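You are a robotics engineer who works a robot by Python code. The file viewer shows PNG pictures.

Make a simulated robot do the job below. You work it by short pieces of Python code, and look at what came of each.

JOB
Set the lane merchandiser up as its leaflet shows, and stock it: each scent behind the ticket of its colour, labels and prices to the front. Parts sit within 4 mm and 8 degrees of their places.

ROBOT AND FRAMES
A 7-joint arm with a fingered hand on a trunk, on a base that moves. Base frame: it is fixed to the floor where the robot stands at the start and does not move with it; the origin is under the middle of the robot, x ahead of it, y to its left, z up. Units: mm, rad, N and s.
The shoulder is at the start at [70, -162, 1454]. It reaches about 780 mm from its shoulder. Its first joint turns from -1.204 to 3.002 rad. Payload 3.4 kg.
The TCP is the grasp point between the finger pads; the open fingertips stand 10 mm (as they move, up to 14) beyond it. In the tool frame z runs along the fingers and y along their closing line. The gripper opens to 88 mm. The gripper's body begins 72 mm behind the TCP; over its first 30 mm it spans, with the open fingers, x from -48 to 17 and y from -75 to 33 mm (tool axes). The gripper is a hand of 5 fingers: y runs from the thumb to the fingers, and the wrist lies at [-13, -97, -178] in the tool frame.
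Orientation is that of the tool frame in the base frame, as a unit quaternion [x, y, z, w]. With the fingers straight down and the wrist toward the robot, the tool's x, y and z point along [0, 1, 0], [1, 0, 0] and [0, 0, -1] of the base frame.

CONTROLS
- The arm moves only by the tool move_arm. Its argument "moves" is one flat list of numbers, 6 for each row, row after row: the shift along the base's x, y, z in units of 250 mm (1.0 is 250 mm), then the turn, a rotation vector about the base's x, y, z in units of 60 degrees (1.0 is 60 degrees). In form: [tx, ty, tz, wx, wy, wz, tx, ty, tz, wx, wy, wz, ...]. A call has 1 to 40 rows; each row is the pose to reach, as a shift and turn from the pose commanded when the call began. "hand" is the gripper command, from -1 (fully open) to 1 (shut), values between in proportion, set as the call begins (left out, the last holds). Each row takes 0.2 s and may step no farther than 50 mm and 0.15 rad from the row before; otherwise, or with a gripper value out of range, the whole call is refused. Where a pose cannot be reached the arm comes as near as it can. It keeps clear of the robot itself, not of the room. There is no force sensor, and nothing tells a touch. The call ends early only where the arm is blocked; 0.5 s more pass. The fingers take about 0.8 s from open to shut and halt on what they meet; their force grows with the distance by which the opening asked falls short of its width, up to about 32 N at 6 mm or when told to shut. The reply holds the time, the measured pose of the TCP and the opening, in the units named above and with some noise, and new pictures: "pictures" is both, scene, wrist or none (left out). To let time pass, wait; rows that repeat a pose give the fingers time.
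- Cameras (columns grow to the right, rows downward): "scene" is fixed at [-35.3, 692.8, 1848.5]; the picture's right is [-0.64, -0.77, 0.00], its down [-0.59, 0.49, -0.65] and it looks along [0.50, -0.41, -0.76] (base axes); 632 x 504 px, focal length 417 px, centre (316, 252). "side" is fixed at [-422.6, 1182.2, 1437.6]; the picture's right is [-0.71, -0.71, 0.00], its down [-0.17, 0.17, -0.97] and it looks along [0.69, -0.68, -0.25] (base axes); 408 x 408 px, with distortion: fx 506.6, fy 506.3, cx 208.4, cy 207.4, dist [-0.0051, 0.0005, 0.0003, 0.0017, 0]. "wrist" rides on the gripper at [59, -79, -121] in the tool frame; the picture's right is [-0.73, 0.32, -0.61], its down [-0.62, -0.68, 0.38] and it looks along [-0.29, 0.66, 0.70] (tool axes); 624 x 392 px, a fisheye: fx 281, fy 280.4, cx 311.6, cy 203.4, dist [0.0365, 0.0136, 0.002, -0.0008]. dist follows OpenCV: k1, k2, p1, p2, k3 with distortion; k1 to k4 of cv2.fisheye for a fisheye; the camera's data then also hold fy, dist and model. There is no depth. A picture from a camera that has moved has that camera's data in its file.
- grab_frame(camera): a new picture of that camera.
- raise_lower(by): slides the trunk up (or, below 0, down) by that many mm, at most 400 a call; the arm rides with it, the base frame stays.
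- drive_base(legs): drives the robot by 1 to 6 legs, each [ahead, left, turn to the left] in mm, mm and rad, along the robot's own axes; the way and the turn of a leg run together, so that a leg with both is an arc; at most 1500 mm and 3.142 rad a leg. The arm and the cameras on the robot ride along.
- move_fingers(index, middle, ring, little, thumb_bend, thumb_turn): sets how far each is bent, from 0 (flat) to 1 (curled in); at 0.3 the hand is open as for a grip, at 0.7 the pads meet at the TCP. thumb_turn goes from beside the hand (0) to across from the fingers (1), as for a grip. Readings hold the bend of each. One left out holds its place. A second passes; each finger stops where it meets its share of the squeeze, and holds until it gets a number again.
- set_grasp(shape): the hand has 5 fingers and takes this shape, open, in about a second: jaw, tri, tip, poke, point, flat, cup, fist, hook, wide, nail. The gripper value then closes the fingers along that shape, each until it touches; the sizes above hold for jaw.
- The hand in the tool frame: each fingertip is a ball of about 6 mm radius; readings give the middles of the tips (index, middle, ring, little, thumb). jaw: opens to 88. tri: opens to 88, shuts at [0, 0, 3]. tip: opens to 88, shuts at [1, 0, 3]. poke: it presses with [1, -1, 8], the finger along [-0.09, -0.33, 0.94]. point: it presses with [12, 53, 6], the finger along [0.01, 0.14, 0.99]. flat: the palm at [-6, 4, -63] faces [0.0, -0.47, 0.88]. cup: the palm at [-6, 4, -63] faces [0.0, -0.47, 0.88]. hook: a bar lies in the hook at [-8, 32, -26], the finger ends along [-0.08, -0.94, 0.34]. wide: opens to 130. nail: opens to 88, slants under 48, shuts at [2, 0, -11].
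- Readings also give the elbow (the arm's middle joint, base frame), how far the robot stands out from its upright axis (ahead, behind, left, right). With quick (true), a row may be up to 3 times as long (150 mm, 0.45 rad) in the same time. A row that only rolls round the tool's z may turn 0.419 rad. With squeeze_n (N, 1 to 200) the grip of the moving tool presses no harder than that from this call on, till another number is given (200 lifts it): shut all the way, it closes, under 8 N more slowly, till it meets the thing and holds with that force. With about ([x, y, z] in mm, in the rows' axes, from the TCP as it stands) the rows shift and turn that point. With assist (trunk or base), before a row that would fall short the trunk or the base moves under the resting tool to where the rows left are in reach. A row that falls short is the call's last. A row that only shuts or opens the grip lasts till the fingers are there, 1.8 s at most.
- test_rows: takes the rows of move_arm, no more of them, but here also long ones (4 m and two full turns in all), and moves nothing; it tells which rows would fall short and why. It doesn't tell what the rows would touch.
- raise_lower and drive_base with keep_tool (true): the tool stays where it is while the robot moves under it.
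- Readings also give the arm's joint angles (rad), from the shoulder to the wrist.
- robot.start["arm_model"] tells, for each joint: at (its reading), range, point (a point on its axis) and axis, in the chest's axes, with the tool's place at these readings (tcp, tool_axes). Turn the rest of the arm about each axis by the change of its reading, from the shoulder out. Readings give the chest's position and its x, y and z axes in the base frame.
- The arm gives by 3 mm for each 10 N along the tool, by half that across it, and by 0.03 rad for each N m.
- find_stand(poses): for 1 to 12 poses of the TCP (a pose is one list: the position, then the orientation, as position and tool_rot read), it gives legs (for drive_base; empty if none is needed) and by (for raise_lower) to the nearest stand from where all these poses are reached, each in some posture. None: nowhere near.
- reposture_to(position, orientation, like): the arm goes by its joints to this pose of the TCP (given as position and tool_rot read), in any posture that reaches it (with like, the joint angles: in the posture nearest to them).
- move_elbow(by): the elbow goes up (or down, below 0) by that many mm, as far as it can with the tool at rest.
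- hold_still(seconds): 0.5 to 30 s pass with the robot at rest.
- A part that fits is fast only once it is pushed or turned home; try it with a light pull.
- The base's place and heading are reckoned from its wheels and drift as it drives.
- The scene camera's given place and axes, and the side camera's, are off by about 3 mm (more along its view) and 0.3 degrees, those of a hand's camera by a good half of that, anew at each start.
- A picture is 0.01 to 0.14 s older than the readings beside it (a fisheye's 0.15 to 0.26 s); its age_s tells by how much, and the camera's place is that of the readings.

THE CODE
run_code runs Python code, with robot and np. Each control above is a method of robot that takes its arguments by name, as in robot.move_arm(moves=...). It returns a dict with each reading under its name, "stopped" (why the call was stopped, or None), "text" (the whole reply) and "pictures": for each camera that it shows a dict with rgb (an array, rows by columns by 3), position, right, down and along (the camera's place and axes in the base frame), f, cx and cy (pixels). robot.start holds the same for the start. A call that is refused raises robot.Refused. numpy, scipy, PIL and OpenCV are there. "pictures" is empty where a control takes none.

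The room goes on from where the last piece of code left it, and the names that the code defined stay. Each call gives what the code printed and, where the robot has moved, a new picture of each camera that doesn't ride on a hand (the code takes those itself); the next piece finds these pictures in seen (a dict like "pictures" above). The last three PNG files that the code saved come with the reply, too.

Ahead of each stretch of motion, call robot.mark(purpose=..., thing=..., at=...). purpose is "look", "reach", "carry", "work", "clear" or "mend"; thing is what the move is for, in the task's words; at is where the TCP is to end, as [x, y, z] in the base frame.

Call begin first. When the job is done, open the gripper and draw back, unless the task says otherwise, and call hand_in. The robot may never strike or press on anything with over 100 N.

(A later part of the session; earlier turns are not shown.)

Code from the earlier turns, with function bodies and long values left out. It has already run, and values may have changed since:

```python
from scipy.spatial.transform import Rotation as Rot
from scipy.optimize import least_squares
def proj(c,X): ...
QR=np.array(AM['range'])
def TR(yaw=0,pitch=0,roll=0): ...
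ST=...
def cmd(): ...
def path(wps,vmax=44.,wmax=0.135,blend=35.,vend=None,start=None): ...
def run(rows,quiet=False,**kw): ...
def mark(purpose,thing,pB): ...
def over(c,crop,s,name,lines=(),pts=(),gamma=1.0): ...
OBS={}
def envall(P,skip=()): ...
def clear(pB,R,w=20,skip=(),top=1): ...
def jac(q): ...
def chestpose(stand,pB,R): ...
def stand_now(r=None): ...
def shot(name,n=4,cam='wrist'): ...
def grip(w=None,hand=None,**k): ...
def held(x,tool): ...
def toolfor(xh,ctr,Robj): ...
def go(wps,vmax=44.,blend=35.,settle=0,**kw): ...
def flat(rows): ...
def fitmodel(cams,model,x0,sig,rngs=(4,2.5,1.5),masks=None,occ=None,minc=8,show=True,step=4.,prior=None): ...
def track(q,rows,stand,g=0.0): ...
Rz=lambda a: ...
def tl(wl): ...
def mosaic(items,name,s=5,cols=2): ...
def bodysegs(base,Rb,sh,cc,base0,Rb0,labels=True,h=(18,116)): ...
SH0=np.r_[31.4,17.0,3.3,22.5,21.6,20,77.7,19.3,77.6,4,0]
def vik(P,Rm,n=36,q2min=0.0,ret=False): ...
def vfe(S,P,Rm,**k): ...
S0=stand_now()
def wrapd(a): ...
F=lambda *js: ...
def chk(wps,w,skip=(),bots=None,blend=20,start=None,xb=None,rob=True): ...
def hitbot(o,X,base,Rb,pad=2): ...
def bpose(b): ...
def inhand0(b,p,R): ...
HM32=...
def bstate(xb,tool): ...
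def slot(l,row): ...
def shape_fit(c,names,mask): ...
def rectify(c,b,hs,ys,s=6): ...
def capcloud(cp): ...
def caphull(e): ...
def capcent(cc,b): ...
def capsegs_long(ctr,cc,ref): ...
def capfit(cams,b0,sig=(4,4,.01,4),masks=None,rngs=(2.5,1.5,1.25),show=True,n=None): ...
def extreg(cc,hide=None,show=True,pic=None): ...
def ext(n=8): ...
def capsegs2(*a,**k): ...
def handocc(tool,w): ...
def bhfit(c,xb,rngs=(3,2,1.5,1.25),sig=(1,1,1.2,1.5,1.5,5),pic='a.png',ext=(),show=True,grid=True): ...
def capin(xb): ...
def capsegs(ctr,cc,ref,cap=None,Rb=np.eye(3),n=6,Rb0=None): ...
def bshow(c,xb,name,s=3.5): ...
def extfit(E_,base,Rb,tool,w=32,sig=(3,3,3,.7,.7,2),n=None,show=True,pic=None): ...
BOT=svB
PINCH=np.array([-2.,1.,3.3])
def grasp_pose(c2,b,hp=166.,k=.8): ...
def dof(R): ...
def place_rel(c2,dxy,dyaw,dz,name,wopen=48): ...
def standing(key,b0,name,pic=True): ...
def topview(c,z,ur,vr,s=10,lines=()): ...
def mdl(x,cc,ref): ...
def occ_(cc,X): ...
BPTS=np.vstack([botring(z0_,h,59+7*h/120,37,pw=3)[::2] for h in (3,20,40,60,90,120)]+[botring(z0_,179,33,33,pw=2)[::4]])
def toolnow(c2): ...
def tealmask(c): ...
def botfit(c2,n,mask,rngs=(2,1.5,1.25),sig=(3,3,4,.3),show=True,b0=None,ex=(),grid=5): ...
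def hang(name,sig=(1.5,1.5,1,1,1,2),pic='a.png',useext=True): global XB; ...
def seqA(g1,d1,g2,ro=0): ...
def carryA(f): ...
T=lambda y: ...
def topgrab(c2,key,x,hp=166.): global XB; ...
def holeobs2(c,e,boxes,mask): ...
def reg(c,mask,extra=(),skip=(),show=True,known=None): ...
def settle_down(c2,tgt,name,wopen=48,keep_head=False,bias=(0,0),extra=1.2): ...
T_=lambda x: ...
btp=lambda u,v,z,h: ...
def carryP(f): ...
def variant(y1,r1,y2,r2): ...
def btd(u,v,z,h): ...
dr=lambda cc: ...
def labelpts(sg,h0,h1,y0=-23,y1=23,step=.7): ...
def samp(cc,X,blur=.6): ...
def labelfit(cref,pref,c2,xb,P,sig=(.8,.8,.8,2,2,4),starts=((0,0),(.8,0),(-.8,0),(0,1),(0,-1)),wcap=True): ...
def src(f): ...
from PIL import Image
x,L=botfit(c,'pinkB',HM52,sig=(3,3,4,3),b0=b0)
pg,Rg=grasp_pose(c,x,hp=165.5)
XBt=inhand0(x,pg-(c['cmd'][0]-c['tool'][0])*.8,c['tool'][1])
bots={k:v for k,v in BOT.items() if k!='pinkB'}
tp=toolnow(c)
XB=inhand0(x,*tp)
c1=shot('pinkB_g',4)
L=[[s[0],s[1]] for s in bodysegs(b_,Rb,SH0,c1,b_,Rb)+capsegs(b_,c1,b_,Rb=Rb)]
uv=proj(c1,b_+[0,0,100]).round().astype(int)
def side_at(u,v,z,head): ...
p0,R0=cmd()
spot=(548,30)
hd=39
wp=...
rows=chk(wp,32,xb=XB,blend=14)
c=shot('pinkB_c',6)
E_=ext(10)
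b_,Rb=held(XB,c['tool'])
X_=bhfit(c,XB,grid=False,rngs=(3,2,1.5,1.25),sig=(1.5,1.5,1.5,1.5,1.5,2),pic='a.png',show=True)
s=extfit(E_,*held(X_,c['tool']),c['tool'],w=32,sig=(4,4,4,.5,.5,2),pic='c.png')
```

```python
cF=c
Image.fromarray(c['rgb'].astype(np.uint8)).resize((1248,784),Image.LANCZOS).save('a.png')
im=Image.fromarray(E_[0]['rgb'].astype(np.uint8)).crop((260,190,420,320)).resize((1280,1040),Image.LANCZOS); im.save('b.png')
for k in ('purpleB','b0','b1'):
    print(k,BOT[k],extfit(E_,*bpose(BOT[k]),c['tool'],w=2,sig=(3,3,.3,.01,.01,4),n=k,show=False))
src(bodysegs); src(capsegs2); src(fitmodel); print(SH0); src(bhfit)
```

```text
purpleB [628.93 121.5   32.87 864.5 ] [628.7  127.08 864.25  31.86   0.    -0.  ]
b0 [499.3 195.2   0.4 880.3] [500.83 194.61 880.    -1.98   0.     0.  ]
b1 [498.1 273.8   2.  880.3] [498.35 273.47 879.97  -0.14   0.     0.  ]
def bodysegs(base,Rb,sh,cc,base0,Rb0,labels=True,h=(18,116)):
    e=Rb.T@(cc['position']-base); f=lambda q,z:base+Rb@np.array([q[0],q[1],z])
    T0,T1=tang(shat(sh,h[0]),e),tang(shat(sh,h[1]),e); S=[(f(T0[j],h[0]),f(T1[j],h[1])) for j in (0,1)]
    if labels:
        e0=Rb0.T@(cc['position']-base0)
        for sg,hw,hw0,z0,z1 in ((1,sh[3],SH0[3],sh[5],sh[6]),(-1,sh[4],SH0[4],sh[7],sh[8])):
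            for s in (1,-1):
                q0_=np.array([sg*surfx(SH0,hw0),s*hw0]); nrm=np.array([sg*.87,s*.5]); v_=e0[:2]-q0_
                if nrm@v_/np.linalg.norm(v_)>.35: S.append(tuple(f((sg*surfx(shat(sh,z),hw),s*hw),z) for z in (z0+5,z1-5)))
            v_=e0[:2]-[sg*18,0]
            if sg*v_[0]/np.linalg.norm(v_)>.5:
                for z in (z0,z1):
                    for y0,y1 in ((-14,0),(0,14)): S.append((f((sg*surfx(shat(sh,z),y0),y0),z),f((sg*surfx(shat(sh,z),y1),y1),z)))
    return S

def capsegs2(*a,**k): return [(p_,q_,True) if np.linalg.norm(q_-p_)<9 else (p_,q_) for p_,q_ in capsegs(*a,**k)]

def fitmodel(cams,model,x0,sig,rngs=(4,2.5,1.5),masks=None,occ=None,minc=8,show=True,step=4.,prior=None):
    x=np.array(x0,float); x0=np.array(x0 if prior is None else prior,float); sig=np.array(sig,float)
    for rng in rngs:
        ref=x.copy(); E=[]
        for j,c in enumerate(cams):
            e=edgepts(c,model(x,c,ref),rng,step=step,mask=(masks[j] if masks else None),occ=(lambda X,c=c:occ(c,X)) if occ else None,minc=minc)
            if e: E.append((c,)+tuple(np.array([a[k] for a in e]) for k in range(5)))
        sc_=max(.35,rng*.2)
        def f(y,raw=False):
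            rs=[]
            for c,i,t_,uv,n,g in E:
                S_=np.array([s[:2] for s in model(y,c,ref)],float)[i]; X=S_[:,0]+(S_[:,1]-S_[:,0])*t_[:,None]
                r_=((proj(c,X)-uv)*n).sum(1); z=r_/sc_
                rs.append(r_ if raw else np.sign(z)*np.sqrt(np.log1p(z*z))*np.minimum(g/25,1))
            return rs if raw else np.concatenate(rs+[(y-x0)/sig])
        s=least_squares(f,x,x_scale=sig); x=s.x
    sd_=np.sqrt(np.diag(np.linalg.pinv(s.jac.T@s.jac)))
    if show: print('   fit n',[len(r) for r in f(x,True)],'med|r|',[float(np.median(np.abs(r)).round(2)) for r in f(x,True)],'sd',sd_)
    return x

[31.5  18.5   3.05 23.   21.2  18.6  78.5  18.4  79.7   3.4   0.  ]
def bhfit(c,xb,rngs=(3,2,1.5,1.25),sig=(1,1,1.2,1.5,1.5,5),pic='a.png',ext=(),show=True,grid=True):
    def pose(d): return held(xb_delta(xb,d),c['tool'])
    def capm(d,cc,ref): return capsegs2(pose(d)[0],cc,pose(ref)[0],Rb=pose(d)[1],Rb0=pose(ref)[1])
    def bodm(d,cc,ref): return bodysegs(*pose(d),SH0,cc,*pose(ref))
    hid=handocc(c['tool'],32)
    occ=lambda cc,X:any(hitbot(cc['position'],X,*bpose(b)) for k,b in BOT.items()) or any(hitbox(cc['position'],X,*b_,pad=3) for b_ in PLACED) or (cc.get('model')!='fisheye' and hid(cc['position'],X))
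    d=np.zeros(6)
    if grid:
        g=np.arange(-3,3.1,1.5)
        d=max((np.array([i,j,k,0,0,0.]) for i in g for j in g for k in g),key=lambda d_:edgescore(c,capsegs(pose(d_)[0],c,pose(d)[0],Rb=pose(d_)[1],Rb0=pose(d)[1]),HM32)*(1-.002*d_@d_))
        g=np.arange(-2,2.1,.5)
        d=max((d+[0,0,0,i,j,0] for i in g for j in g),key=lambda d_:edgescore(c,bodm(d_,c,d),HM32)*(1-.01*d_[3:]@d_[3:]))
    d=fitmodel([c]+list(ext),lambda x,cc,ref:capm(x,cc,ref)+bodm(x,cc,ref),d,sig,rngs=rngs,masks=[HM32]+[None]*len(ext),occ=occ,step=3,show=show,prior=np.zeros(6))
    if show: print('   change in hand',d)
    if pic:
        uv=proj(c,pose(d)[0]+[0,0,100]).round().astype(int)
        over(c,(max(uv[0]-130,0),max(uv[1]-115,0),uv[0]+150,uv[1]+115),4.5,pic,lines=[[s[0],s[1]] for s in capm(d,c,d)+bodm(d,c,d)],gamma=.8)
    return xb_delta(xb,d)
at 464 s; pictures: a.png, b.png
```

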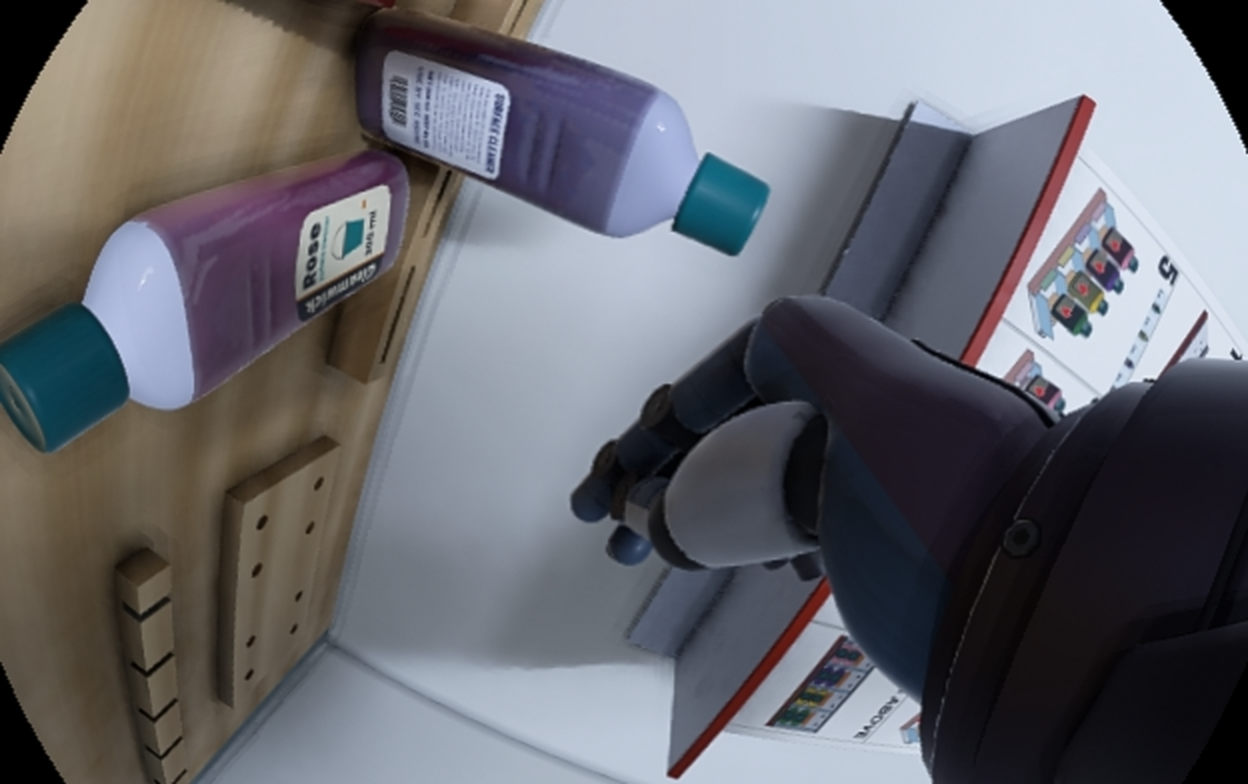

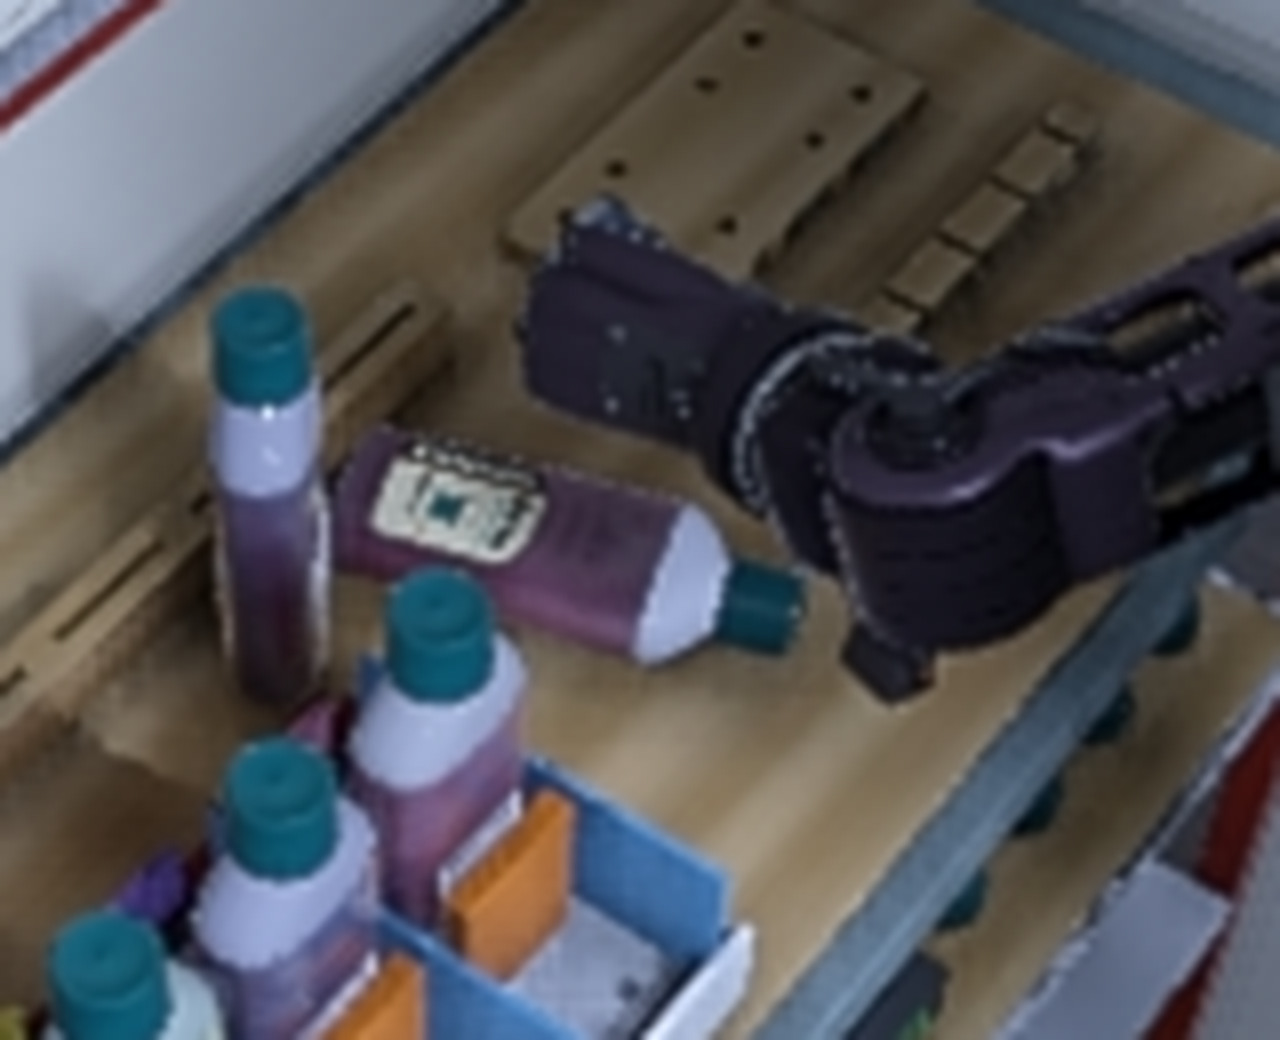

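```python
def lpose(x):
    a=np.radians(x[3]); ez=np.array([np.cos(a),np.sin(a),0]); ex=np.array([0,0,1.]); ey=np.cross(ez,ex)
    Rb=np.c_[ex,ey,ez]@Rot.from_euler('yz',[x[4],x[5]],degrees=True).as_matrix()
    return np.array(x[:3])-Rb@[0,0,90],Rb
def ray(cc,uv,z):
    from scipy.optimize import least_squares
    return np.r_[least_squares(lambda p:proj(cc,np.r_[p,z])-uv,[550,30]).x,z]
S_=E_[0]
capc=ray(S_,np.array([260+762/8,190+608/8]),883); lab=ray(S_,np.array([260+460/8,190+503/8]),901); print(capc,lab)
capw=ray(cF,np.array([62/2,375/2]),883); labw=ray(cF,np.array([345/2,252/2]),901); print(capw,labw)
d=(capc-lab)[:2]; a=np.degrees(np.arctan2(d[1],d[0])); print(a,np.linalg.norm(d))
x0=np.r_[capc[:2]-d/np.linalg.norm(d)*76,883,a,0,0]
lm=lambda x,cc,ref:capsegs2(lpose(x)[0],cc,lpose(ref)[0],Rb=lpose(x)[1],Rb0=lpose(ref)[1])+bodysegs(*lpose(x),SH0,cc,*lpose(ref))
hid=handocc(cF['tool'],2)
occ=lambda cc,X:any(hitbot(cc['position'],X,*bpose(b),pad=3) for k,b in BOT.items()) or (cc.get('model')!='fisheye' and hid(cc['position'],X))
xe=fitmodel([S_],lm,x0,(4,4,.3,4,.3,1),rngs=(3,2,1.5),occ=occ,step=2); print('scene',xe)
dw=(capw-labw)[:2]; xw0=np.r_[capw[:2]-dw/np.linalg.norm(dw)*76,883,np.degrees(np.arctan2(dw[1],dw[0])),0,0]
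xw=fitmodel([cF],lm,xw0,(4,4,3,4,1,3),rngs=(6,4,3,2,1.5),masks=[HM32],occ=occ,step=3); print('wrist',xw)
over(cF,(0,30,260,260),4.5,'a.png',lines=[[s[0],s[1]] for s in lm(xw,cF,xw)],gamma=.8)
mosaic([(S_,xe[:3],50,35,[[s[0],s[1]] for s in lm(xe,S_,xe)])],'c.png',s=10)
xp,Lp=botfit(cF,'purpleB',HM32,sig=(3,3,4,3),b0=BOT['purpleB']+[0,2,0,1]); print(xp)
```

```text
[488.72  14.19 883.  ] [598.1   54.13 901.  ]
[498.64  13.11 883.  ] [610.93  50.57 901.  ]
-159.93821307982859 116.45470537370545
   fit n [42] med|r| [0.16] sd [0.38 0.38 0.3  0.43 0.29 0.76]
scene [ 561.1    39.65  882.99 -160.03    0.     -1.49]
   fit n [131] med|r| [0.13] sd [0.21 0.09 0.17 0.1  0.11 0.17]
wrist [ 565.13   38.93  886.45 -161.79    0.28    0.11]
   fit n [118] med|r| [0.11] sd [0.26 0.04 0.43 0.1 ]
[632.44 126.3   38.27 866.39]
at 464 s; pictures: a.png, c.png
```

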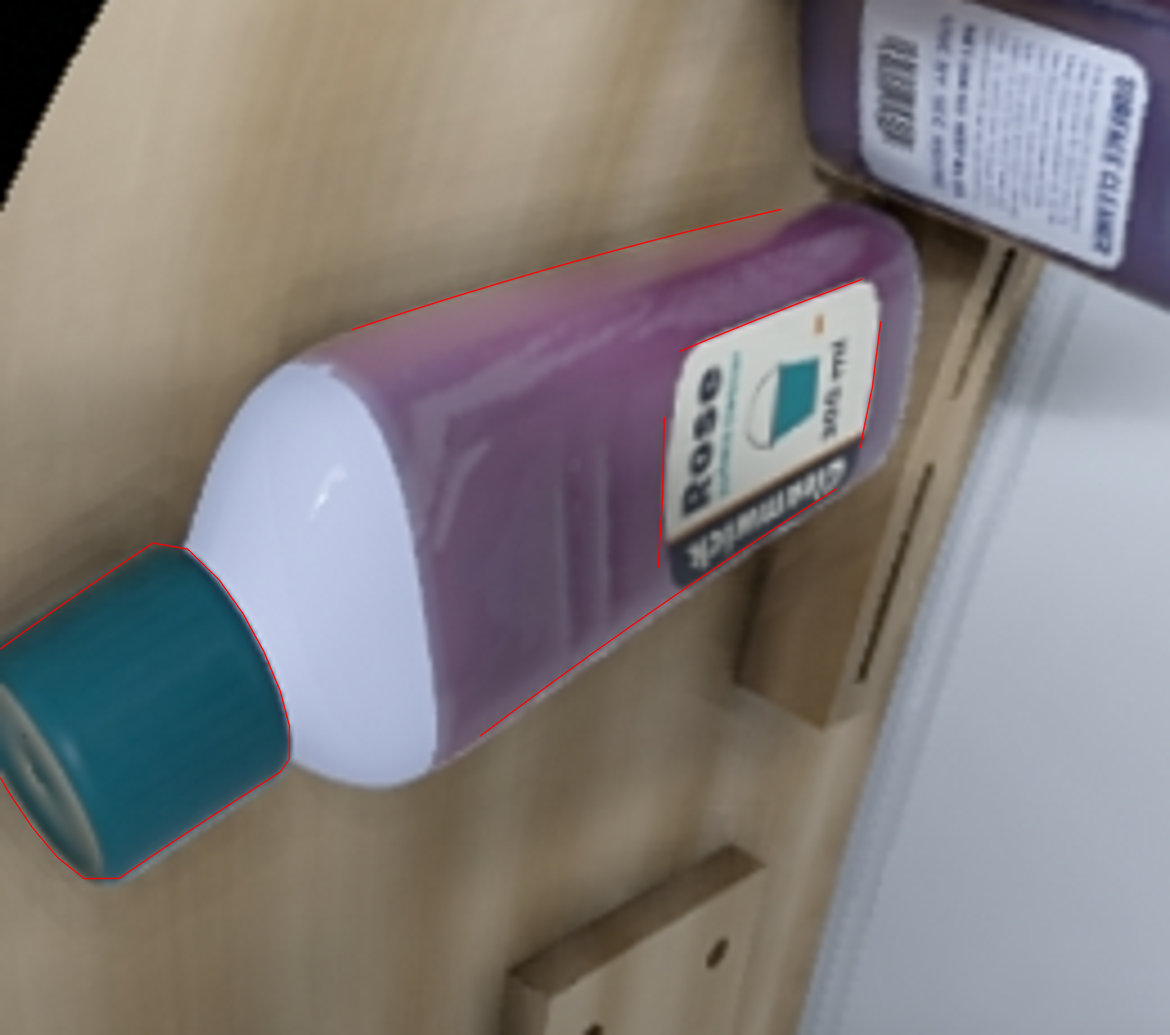

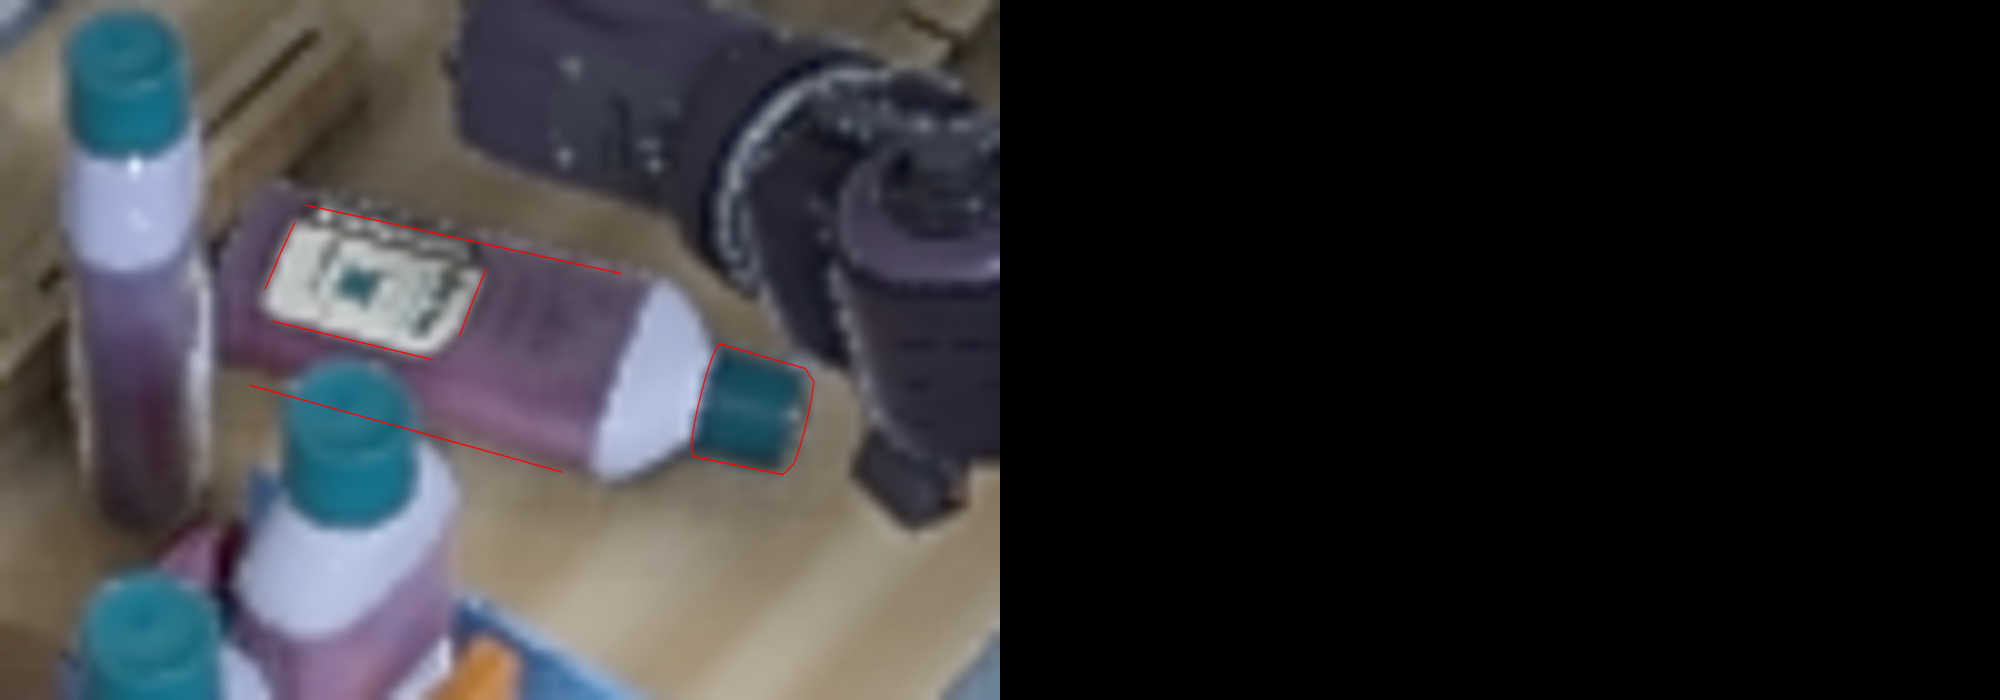

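```python
BOT['purpleB']=np.array([629.,126.,36.,864.5])
XL=xw.copy(); bL,RL=lpose(np.r_[xw[:4],0,0]); capL=bL+RL@[0,0,166]; print(bL,capL)
hL=wrapd(xw[3]+180); print(hL)
def raise_pose(capuv,head,th,rel,zb=867.9):
    """bottle raised by th deg from lying (front up), cap centre over capuv; rel: tool attitude when the bottle stands at heading 0"""
    Rb=Rz(head)@Rot.from_euler('y',th-90,degrees=True).as_matrix(); t=np.radians(th)
    cap=np.r_[capuv,zb+166*np.sin(t)+18.5*np.cos(t)-3.*(np.sin(t)+np.cos(t)-1)]
    R=Rb@rel; return cap-R@PINCH,R,cap-Rb@[0,0,166],Rb
for yw,rl in [(90,45),(90,40),(90,35),(90,30),(95,35),(100,30),(100,25),(-90,-45),(-90,-35),(-90,-25),(-90,-15)]:
    rel=TR(yw,0,rl); p,R,_,_=raise_pose(capL[:2],hL,0,rel)
    print((yw,rl),'start clear',clear(p-[3,0,3.4],R,48,top=2),'ik',vfe(S0,p[None],R[None]).round(2))
    out=[]
    for spot in [(460,20),(490,20),(520,20),(550,20)]:
        for hd in (19,0,-20,-40,-60) if yw>0 else (19,40,60,80):
            p,R,_,_=raise_pose(spot,hd,90,rel); cl=clear(p,R,48); ik=float(vfe(S0,p[None],R[None])[0])
            if cl[0]>10 and ik>.1: out.append((spot[0],hd,int(cl[0]),round(ik,2)))
    print('     ',out)
```

```text
[650.62  67.06 886.45] [492.93  15.18 886.45]
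18.21072509542597
(90, 45) start clear [(5.3, 'bench'), (43.3, 'rack')] ik [0.55]
      [(460, 0, 14, 0.16), (460, -20, 55, 0.31), (460, -40, 108, 0.25), (460, -60, 118, 0.3), (490, -20, 26, 0.25), (490, -40, 79, 0.3), (490, -60, 118, 0.33), (520, -40, 49, 0.35), (520, -60, 99, 0.38), (550, -40, 19, 0.34), (550, -60, 77, 0.41)]
(90, 40) start clear [(4.8, 'bench'), (36.9, 'rack')] ik [0.58]
      [(460, 0, 25, 0.17), (460, -20, 66, 0.27), (460, -40, 113, 0.28), (460, -60, 117, 0.33), (490, -20, 36, 0.28), (490, -40, 87, 0.3), (490, -60, 117, 0.32), (520, -40, 57, 0.33), (520, -60, 99, 0.39), (550, -40, 27, 0.38), (550, -60, 80, 0.4)]
(90, 35) start clear [(4.3, 'bench'), (31.9, 'rack')] ik [0.59]
      [(460, 19, 11, 0.14), (460, 0, 37, 0.25), (460, -20, 77, 0.27), (460, -40, 112, 0.27), (460, -60, 117, 0.33), (490, -20, 47, 0.31), (490, -40, 96, 0.3), (490, -60, 116, 0.33), (520, -20, 17, 0.3), (520, -40, 66, 0.35), (520, -60, 99, 0.38), (550, -40, 36, 0.38), (550, -60, 79, 0.43)]
(90, 30) start clear [(3.9, 'bench'), (28.7, 'rack')] ik [0.56]
      [(460, 19, 24, 0.16), (460, 0, 50, 0.28), (460, -20, 89, 0.23), (460, -40, 112, 0.25), (460, -60, 116, 0.33), (490, 0, 20, 0.26), (490, -20, 59, 0.31), (490, -40, 106, 0.32), (490, -60, 116, 0.34), (520, -20, 29, 0.36), (520, -40, 76, 0.32), (520, -60, 99, 0.38), (550, -40, 46, 0.41), (550, -60, 79, 0.45)]
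(95, 35) start clear [(1.8, 'bench'), (36.3, 'rack')] ik [0.57]
      [(460, 0, 28, 0.19), (460, -20, 66, 0.25), (460, -40, 112, 0.25), (460, -60, 115, 0.27), (490, -20, 36, 0.29), (490, -40, 83, 0.3), (490, -60, 114, 0.34), (520, -40, 53, 0.32), (520, -60, 99, 0.37), (550, -40, 23, 0.38), (550, -60, 75, 0.4)]
(100, 30) start clear [(-1.1, 'bench'), (34.9, 'rack')] ik [0.58]
      [(460, 19, 15, 0.13), (460, 0, 34, 0.21), (460, -20, 68, 0.23), (460, -40, 111, 0.23), (460, -60, 114, 0.28), (490, -20, 38, 0.3), (490, -40, 82, 0.31), (490, -60, 112, 0.35), (520, -40, 52, 0.32), (520, -60, 98, 0.34), (550, -40, 22, 0.38), (550, -60, 71, 0.42)]
(100, 25) start clear [(-1.4, 'bench'), (29.6, 'rack')] ik [0.56]
      [(460, 19, 28, 0.16), (460, 0, 49, 0.29), (460, -20, 82, 0.26), (460, -40, 111, 0.28), (460, -60, 113, 0.27), (490, 0, 19, 0.24), (490, -20, 53, 0.27), (490, -40, 95, 0.28), (490, -60, 112, 0.35), (520, -20, 23, 0.33), (520, -40, 65, 0.36), (520, -60, 98, 0.35), (550, -40, 35, 0.38), (550, -60, 76, 0.4)]
(-90, -45) start clear [(7.5, 'bench'), (54.3, 'rack')] ik [0.4]
      []
(-90, -35) start clear [(0.7, 'bench'), (50.2, 'rack')] ik [0.37]
      []
(-90, -25) start clear [(-7.9, 'bench'), (49.1, 'rack')] ik [0.34]
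      []
(-90, -15) start clear [(-11.9, 'bench'), (49.7, 'rack')] ik [0.26]
      []
at 464 s; pictures: none, as the robot has not moved
```

```python
for i,h in enumerate((15,45,75,105,125)):
    q_=bL+RL@[0,0,h]-[3.5,0,0]; OBS['ly%d'%i]=((q_[0]-22,q_[1]-36,865),(q_[0]+22,q_[1]+36,902))
REL=TR(90,0,38)
pG,RG,_,_=raise_pose(capL[:2],hL,0,REL); print(pG)
pH=pG+[-10,-3,34]
wps=[(np.array([505,20,985.]),TR(80,0,-58)),(pH,RG)]
rows=chk(wps,50,blend=25)
def arc(cap0,h0,zb,h1=-15,dth=5.,back=8.):
    out=[]; cap=np.array(cap0,float); ths=np.r_[0,1,3,np.arange(6,85,dth),86,88.5,90]; sm=lambda t:(lambda s:s*s*(3-2*s))(np.clip(t,0,1)); pa=h0; pt=0
    for th in ths:
        ps=h0+(h1-h0)*sm((th-25)/68)/sm(65/68); tm=np.radians((th+pt)/2); a=np.radians((ps+pa)/2)
        cap=cap-(166*np.cos(tm)-17*np.sin(tm))*np.radians(ps-pa)*np.array([-np.sin(a),np.cos(a)])-back*(sm(th/45)-sm(pt/45))*np.array([np.cos(a),np.sin(a)])
        p,R,b_,Rb=raise_pose(cap,ps,th,REL,zb); ex=np.array([0,0,4.5*sm((th-76)/14)]); out.append((p+ex,R,b_+ex,Rb)); pa=ps; pt=th
    return out
Aa=arc(capL[:2],hL,867.95)
sk=tuple('ly%d'%i for i in range(5))
for p,R,b_,Rb in Aa[::2]+[Aa[-1]]:
    d=envall(b_+BPTS@Rb.T-[3.5,0,3.4],sk+('bench',))
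    print(p.round(),b_.round(),clear(p-[3,0,3],R,32,skip=sk),min((round(float(v.min()),1),k) for k,v in d.items()),vfe(S0,p[None],R[None]).round(2))
print(tl(rows[2::3]+[(pG,RG)]+[a[:2] for a in Aa]))
```

```text
[489.61  13.03 886.86]
rows 12 hand (19.5, 'ly4') at row 11, ik 0.33 at row 5 forearm axis (146, 'b0') | every row is in reach
[490.  13. 887.] [651.  67. 886.] (5.0, 'bench') (3.4, 'purpleB') [0.59]
[490.  13. 896.] [650.  67. 886.] (13.9, 'bench') (3.5, 'purpleB') [0.53]
[489.  13. 918.] [647.  66. 886.] (37.1, 'bench') (5.2, 'purpleB') [0.46]
[487.  12. 946.] [637.  62. 884.] (65.0, 'bench') (10.6, 'purpleB') [0.41]
[484.  13. 971.] [622.  58. 883.] (90.7, 'bench') (20.9, 'purpleB') [0.35]
[480.  21. 992.] [604.  52. 881.] (106.0, 'b0') (33.8, 'purpleB') [0.33]
[ 479.   32. 1011.] [584.  47. 878.] (95.1, 'b0') (48.7, 'purpleB') [0.34]
[ 478.   43. 1025.] [560.  44. 876.] (88.2, 'b0') (66.3, 'purpleB') [0.31]
[ 479.   49. 1034.] [534.  43. 873.] (77.2, 'shelf') (73.9, 'rail') [0.33]
[ 480.   51. 1040.] [506.  47. 872.] (58.8, 'shelf') (71.9, 'd0') [0.35]
[ 481.   51. 1042.] [485.  51. 873.] (44.6, 'shelf') (70.2, 'd0') [0.32]
[ 481.   51. 1042.] [481.  52. 872.] (41.7, 'shelf') (69.5, 'd0') [0.3]
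would fall short: row 19, 20, 21, 22, 23, 24, 25, 26, 27 (row 19: joint 1, 7 at its end (1 is at the shoulder); short by 4.0 mm and 0.052 rad; another posture of the arm reaches the last pose; with as
at 464 s; pictures: scene, side
```

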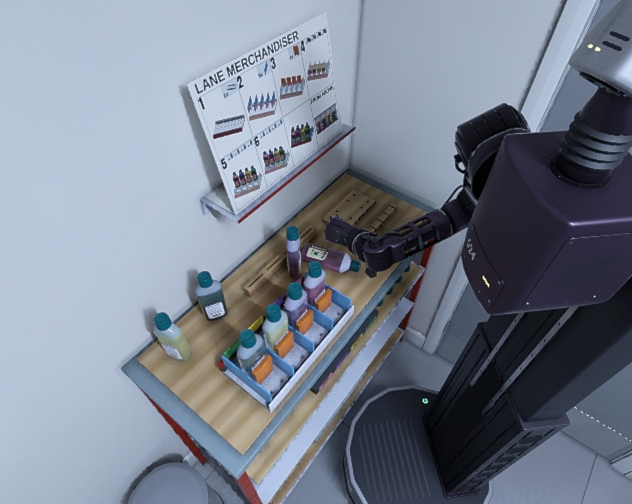

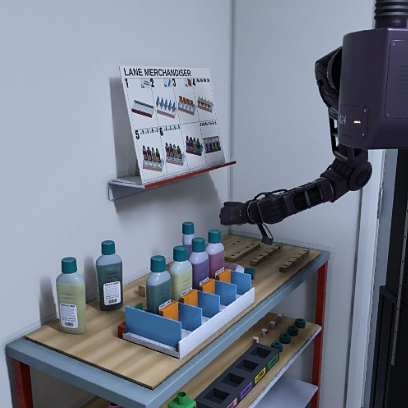

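```python
print(QR)
allr=rows+[(pG,RG)]+[a[:2] for a in Aa]
qs=track(np.array(ST['last']['joint angles']),allr,stand_now(),0.05)
for i,(q_,r_) in enumerate(zip(qs,allr)):
    m,qq,E=vfe(S0,r_[0][None],r_[1][None],ret=True)
    print(i,q_.round(2),'| best',np.array(qq[0]).round(2),m.round(2))
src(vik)
print(robot.test_rows(moves=flat(allr))['text'])
```

```text
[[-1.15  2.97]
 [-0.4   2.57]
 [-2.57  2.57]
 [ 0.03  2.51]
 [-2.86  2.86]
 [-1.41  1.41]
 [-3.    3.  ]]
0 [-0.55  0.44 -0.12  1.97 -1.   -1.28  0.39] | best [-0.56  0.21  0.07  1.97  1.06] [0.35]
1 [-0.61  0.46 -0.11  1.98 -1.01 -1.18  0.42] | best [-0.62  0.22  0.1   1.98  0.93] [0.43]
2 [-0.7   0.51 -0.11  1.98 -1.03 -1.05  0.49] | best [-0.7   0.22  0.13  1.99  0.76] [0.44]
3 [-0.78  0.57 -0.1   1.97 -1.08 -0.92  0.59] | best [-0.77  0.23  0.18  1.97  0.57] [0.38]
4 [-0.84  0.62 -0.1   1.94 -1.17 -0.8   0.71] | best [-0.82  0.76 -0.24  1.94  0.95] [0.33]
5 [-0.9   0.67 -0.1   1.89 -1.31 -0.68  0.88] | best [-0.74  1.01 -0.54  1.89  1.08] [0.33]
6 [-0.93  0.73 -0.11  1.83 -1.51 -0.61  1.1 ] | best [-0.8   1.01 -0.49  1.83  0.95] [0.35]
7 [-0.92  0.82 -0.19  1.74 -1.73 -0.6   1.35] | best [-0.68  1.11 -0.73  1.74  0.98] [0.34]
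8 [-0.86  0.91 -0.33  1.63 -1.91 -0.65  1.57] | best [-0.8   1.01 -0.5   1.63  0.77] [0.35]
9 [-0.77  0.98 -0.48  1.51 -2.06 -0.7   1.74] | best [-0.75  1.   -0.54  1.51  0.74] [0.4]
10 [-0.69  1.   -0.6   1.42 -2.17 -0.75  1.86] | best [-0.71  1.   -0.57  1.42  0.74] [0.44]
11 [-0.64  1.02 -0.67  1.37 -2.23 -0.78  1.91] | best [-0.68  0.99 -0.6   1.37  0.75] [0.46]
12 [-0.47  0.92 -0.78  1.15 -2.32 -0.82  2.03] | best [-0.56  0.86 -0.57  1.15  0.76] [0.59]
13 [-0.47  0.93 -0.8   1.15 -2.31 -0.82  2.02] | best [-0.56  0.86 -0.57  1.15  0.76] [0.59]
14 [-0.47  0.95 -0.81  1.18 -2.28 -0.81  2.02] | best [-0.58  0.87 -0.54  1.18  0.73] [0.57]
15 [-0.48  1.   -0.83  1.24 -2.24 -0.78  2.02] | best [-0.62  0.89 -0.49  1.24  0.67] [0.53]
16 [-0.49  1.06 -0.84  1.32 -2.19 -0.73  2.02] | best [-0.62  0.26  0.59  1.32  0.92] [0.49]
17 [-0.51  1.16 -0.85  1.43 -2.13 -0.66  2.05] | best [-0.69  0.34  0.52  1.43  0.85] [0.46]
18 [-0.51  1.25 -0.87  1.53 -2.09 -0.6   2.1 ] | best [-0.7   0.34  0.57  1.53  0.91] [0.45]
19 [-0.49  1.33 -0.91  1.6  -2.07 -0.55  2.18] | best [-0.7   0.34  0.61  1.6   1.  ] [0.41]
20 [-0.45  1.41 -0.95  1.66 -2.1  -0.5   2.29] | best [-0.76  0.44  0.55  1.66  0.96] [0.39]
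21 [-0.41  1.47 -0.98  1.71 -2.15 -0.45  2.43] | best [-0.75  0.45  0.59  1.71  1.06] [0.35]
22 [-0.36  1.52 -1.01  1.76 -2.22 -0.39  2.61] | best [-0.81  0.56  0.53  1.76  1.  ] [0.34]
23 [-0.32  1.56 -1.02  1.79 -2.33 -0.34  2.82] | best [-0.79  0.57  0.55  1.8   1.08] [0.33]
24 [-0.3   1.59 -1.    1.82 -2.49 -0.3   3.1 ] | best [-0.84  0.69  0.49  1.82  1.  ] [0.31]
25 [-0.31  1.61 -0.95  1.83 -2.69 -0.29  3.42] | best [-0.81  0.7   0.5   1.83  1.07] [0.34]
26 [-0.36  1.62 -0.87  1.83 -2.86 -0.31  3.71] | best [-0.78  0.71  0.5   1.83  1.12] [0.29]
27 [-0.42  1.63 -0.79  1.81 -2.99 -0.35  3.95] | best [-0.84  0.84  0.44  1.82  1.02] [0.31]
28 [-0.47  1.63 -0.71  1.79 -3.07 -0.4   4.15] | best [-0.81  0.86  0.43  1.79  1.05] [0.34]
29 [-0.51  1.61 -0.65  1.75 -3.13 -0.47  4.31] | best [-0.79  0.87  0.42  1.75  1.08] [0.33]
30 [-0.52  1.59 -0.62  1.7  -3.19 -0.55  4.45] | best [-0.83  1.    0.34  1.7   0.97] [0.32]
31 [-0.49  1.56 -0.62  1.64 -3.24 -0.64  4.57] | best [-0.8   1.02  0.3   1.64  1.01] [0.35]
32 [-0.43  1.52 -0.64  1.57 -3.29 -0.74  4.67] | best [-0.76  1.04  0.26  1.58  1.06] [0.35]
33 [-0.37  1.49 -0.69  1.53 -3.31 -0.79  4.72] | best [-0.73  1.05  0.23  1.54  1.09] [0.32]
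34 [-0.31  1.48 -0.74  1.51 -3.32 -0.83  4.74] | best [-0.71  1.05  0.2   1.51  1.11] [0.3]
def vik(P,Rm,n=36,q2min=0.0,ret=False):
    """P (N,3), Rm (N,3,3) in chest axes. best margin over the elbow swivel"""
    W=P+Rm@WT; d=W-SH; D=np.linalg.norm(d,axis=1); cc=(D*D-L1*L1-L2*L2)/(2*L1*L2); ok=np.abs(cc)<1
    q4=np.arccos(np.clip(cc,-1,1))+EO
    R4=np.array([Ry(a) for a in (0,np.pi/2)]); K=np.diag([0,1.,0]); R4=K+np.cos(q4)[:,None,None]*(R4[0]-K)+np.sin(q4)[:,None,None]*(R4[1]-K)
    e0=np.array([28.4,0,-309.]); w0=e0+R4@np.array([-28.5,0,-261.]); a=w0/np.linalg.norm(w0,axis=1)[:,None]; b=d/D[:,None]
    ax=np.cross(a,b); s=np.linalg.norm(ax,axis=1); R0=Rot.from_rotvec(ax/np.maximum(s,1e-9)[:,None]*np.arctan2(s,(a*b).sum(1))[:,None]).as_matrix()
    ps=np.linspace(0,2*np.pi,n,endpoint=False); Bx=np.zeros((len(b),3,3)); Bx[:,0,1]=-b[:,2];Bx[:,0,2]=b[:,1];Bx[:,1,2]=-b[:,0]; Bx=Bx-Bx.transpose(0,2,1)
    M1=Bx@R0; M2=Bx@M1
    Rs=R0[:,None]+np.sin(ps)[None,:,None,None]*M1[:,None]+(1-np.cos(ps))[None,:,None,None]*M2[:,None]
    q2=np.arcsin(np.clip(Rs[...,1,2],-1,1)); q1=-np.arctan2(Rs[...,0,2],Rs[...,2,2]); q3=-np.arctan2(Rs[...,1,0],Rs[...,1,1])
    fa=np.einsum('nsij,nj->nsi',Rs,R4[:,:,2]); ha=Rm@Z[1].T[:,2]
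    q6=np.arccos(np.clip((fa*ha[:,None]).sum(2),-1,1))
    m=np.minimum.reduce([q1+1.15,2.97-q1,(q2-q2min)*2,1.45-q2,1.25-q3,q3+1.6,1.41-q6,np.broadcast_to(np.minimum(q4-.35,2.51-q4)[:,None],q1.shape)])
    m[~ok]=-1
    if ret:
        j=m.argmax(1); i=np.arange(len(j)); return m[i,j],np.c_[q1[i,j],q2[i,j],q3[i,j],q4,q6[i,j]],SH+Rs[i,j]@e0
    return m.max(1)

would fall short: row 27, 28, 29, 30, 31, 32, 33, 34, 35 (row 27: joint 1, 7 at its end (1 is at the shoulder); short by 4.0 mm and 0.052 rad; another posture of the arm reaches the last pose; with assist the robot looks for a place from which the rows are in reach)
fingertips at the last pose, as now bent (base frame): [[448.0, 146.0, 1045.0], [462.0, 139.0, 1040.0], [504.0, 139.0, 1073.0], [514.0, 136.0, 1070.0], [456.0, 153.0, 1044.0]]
at 464 s; pictures: scene, side
```

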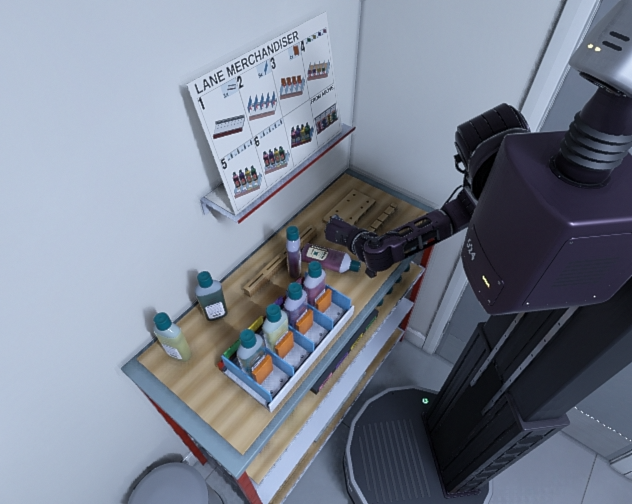

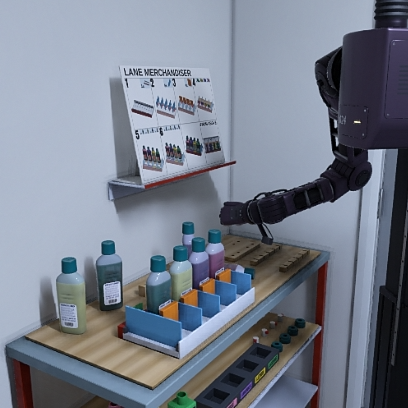

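```python
def arc2(cap0,h0,zb,h1=-15,dth=5.,back=8.,t0=25,t1=93,k=1.,rel=None):
    rel=REL if rel is None else rel
    out=[]; cap=np.array(cap0,float); ths=np.r_[0,1,3,np.arange(6,85,dth),86,88.5,90]; sm=lambda t:(lambda s:s*s*(3-2*s))(np.clip(t,0,1)); pa=h0; pt=0
    for th in ths:
        ps=h0+(h1-h0)*sm((th-t0)/(t1-t0))/sm((90-t0)/(t1-t0)); tm=np.radians((th+pt)/2); a=np.radians((ps+pa)/2)
        cap=cap-k*(166*np.cos(tm)-17*np.sin(tm))*np.radians(ps-pa)*np.array([-np.sin(a),np.cos(a)])-back*(sm(th/45)-sm(pt/45))*np.array([np.cos(a),np.sin(a)])
        p,R,b_,Rb=raise_pose(cap,ps,th,rel,zb); ex=np.array([0,0,4.5*sm((th-76)/14)]); out.append((p+ex,R,b_+ex,Rb)); pa=ps; pt=th
    return out
way=rows[2::3]+[(pG,RG)]
for h1,t0,t1,k in [(-15,10,60,.7),(-30,10,70,.6),(-40,15,80,.6),(-50,20,85,.6),(-60,20,85,.5)]:
    A_=arc2(capL[:2],hL,867.95,h1=h1,t0=t0,t1=t1,k=k)
    qs=track(np.array(ST['last']['joint angles']),rows+[(pG,RG)]+[a[:2] for a in A_],stand_now(),0.05)
    print((h1,t0,t1,k),A_[-1][0].round(),qs[-1].round(2),'min|q6|',np.abs(qs[:,5]).min().round(2),tl(way+[a[:2] for a in A_])[:110])
print()
for via in [[((520,20,1020),(50,0,-25)),((495,15,985),(85,0,0)),((485,12,950),(108,0,-25))],
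            [((520,20,1020),(55,0,-20)),((495,15,985),(90,0,-10)),((485,12,950),(108,0,-35))],
            [((520,20,1020),(45,0,-25)),((495,15,985),(70,0,10)),((485,12,950),(108,0,-10))]]:
    r_=path([(np.array(p,float),TR(*a)) for p,a in via]+[(pH,RG)],blend=25)
    qs=track(np.array(ST['last']['joint angles']),r_+[(pG,RG)],stand_now(),0.05)
    print(len(r_),qs[-1].round(2),'min|q6|',np.abs(qs[:,5]).min().round(2),tl(r_[::-2][::-1]+[(pG,RG)]+[a[:2] for a in Aa])[:110])
```

```text
(-15, 10, 60, 0.7) [ 483.   62. 1042.] [-1.5   1.94 -0.01  1.52 -2.5  -0.92  4.17] min|q6| 0.22 would fall short: row 21, 22, 23, 24, 25, 26, 27 (row 21: joint 1, 7 at its end (1 is at the shoulder); short 
(-30, 10, 70, 0.6) [ 487.   68. 1042.] [-0.48  1.52 -0.67  1.62 -2.92 -0.64  4.57] min|q6| 0.28 would fall short: row 22, 23, 24, 25, 26, 27 (row 22: joint 7 at its end (1 is at the shoulder); short by 5.0 
(-40, 15, 80, 0.6) [ 490.   69. 1042.] [-0.4   1.56 -0.85  1.69 -2.52 -0.59  4.3 ] min|q6| 0.29 would fall short: row 22, 23, 24, 25, 26, 27 (row 22: joint 7 at its end (1 is at the shoulder); short by 4.0 
(-50, 20, 85, 0.6) [ 492.   69. 1042.] [-0.33  1.58 -1.    1.76 -2.13 -0.59  4.03] min|q6| 0.29 would fall short: row 22, 23, 24, 25, 26, 27 (row 22: joint 7 at its end (1 is at the shoulder); short by 4.0 
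(-60, 20, 85, 0.5) [ 495.   66. 1042.] [-0.31  1.59 -1.08  1.83 -1.8  -0.64  3.81] min|q6| 0.34 would fall short: row 23, 24, 25, 26, 27 (row 23: joint 7 at its end (1 is at the shoulder); short by 3.0 mm a

22 [-0.66  0.59 -0.    1.15 -0.23  0.69 -0.51] min|q6| 0.0 would fall short: row 12, 13, 14 (row 12: joint 7 at its end (1 is at the shoulder); short by 32.0 mm and 0.0 
20 [-0.66  0.57  0.04  1.15 -0.3   0.7  -0.47] min|q6| 0.04 would fall short: row 11, 12, 13 (row 11: joint 7 at its end (1 is at the shoulder); short by 32.0 mm and 0.0 
25 [-0.66  0.62 -0.06  1.15 -0.13  0.69 -0.57] min|q6| 0.03 would fall short: row 14, 15, 16 (row 14: joint 7 at its end (1 is at the shoulder); short by 31.0 mm and 0.0
at 464 s; pictures: scene, side
```

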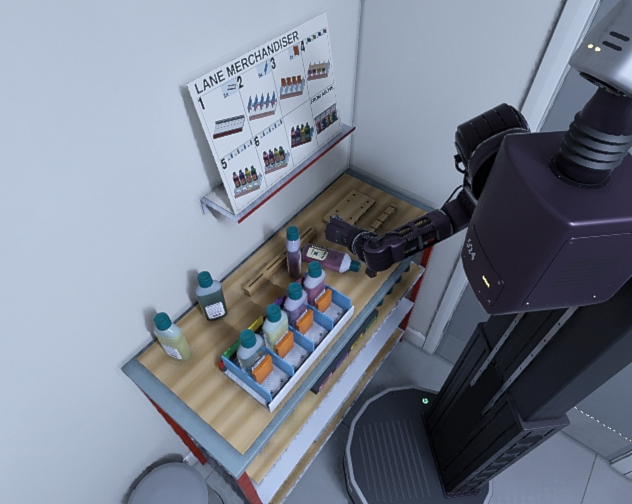

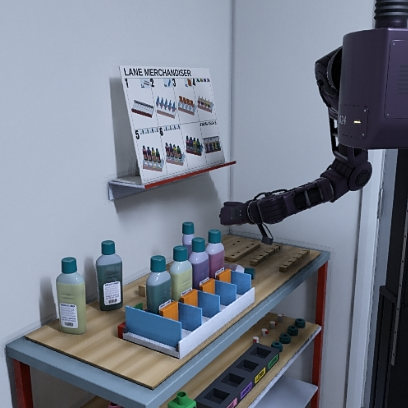

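```python
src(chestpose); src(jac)
STN=stand_now()
def fkB(q,stand=None):
    S=STN if stand is None else stand; J,p,R=jac(np.array(q,float)); Rh=Rz(S[2]); return Rh@p+[S[0],S[1],S[3]],Rh@R
qn=np.array(ST['last']['joint angles']); print(fkB(qn)[0],cmd()[0],np.degrees(Rot.from_matrix(fkB(qn)[1]@cmd()[1].T).as_rotvec()).round(2))
def ikq(p,R,qs_,q3=None):
    def f(q):
        a,B_=fkB(q); return np.r_[(a-p)/100,Rot.from_matrix(B_@R.T).as_rotvec()*2,(q[2]-(qs_[2] if q3 is None else q3))]
    return least_squares(f,qs_).x
def jpath(qa,qb,pa,pb,n,mid=np.zeros(3)):
    out=[]; q=np.array(qa,float)
    for t in np.linspace(0,1,n+1)[1:]:
        s=t*t*(3-2*t)*.5+t*.5; w=qa+(qb-qa)*s; pt=pa+(pb-pa)*s+mid*4*s*(1-s)
        g=lambda y:np.r_[y[0],y[1],w[2],y[2],w[4:]]
        y=least_squares(lambda y:fkB(g(y))[0]-pt,q[[0,1,3]]).x; q=g(y); out.append(fkB(q)+(q,))
    return out
for q3 in (-.5,-.25,0.,.25):
    qb=ikq(pH,RG,np.array([-.7,.6,q3,1.37,-.2,.66,-.5]))
    Jp=jpath(qn,qb,cmd()[0],pH,14,np.array([0,0,25.]))
    print(q3,qb.round(2),tl([j[:2] for j in Jp[:-1]]+[(pH,RG),(pG,RG)]+[a[:2] for a in Aa])[:120])
```

```text
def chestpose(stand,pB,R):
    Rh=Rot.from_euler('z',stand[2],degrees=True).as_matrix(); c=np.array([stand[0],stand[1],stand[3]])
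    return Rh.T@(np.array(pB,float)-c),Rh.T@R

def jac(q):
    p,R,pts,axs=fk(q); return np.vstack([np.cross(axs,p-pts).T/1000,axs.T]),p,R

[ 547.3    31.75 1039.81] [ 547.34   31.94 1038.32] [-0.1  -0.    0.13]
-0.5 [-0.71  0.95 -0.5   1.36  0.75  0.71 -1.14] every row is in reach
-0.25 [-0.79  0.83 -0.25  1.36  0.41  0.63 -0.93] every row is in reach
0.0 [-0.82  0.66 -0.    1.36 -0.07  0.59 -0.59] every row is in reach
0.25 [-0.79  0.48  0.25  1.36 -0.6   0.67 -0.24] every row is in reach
at 464 s; pictures: scene, side
```

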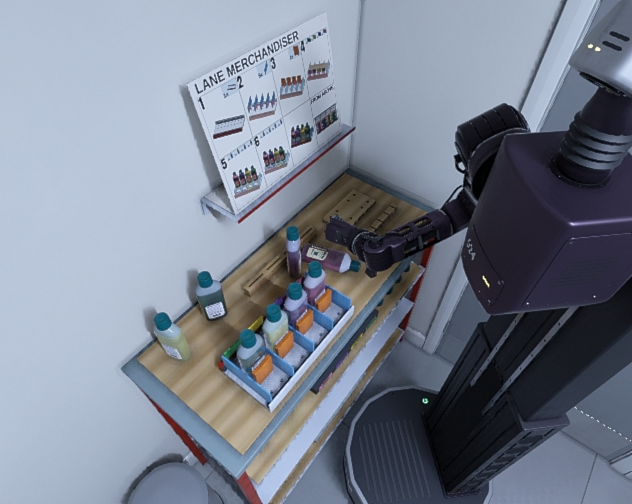

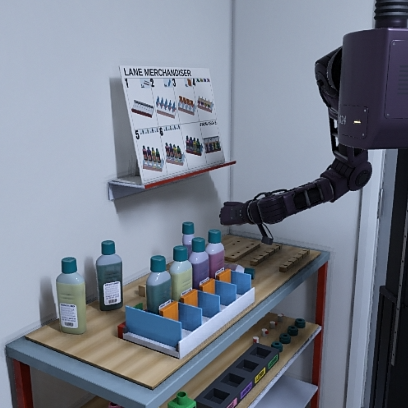

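```python
def steps(rows,start=None):
    pr=cmd() if start is None else start; o=[]
    for r in rows: o.append((np.linalg.norm(r[0]-pr[0]),Rot.from_matrix(r[1]@pr[1].T).magnitude())); pr=r
    return np.array(o)
for q3 in (-.25,0.,.25,.45):
    qb=ikq(pH,RG,np.array([-.7,.6,q3,1.37,-.2,.66,-.5]))
    Jp=jpath(qn,qb,cmd()[0],pH,15,np.array([0,0,15.])); r_=[j[:2] for j in Jp[:-1]]+[(pH,RG)]
    st=steps(r_); print(q3,st.max(0).round(3),st.sum(0).round(2),min(clear(p,R,50) for p,R in r_),tl(r_+[(pG,RG)]+[a[:2] for a in Aa])[:120])
```

```text
-0.25 [12.31  0.32] [138.62   2.75] (19.5, 'ly4') every row is in reach
0.0 [12.31  0.27] [138.62   2.34] (19.5, 'ly4') every row is in reach
0.25 [12.31  0.19] [138.62   1.72] (19.5, 'ly4') every row is in reach
0.45 [12.31  0.15] [138.62   1.47] (19.5, 'ly4') every row is in reach
at 464 s; pictures: scene, side
```

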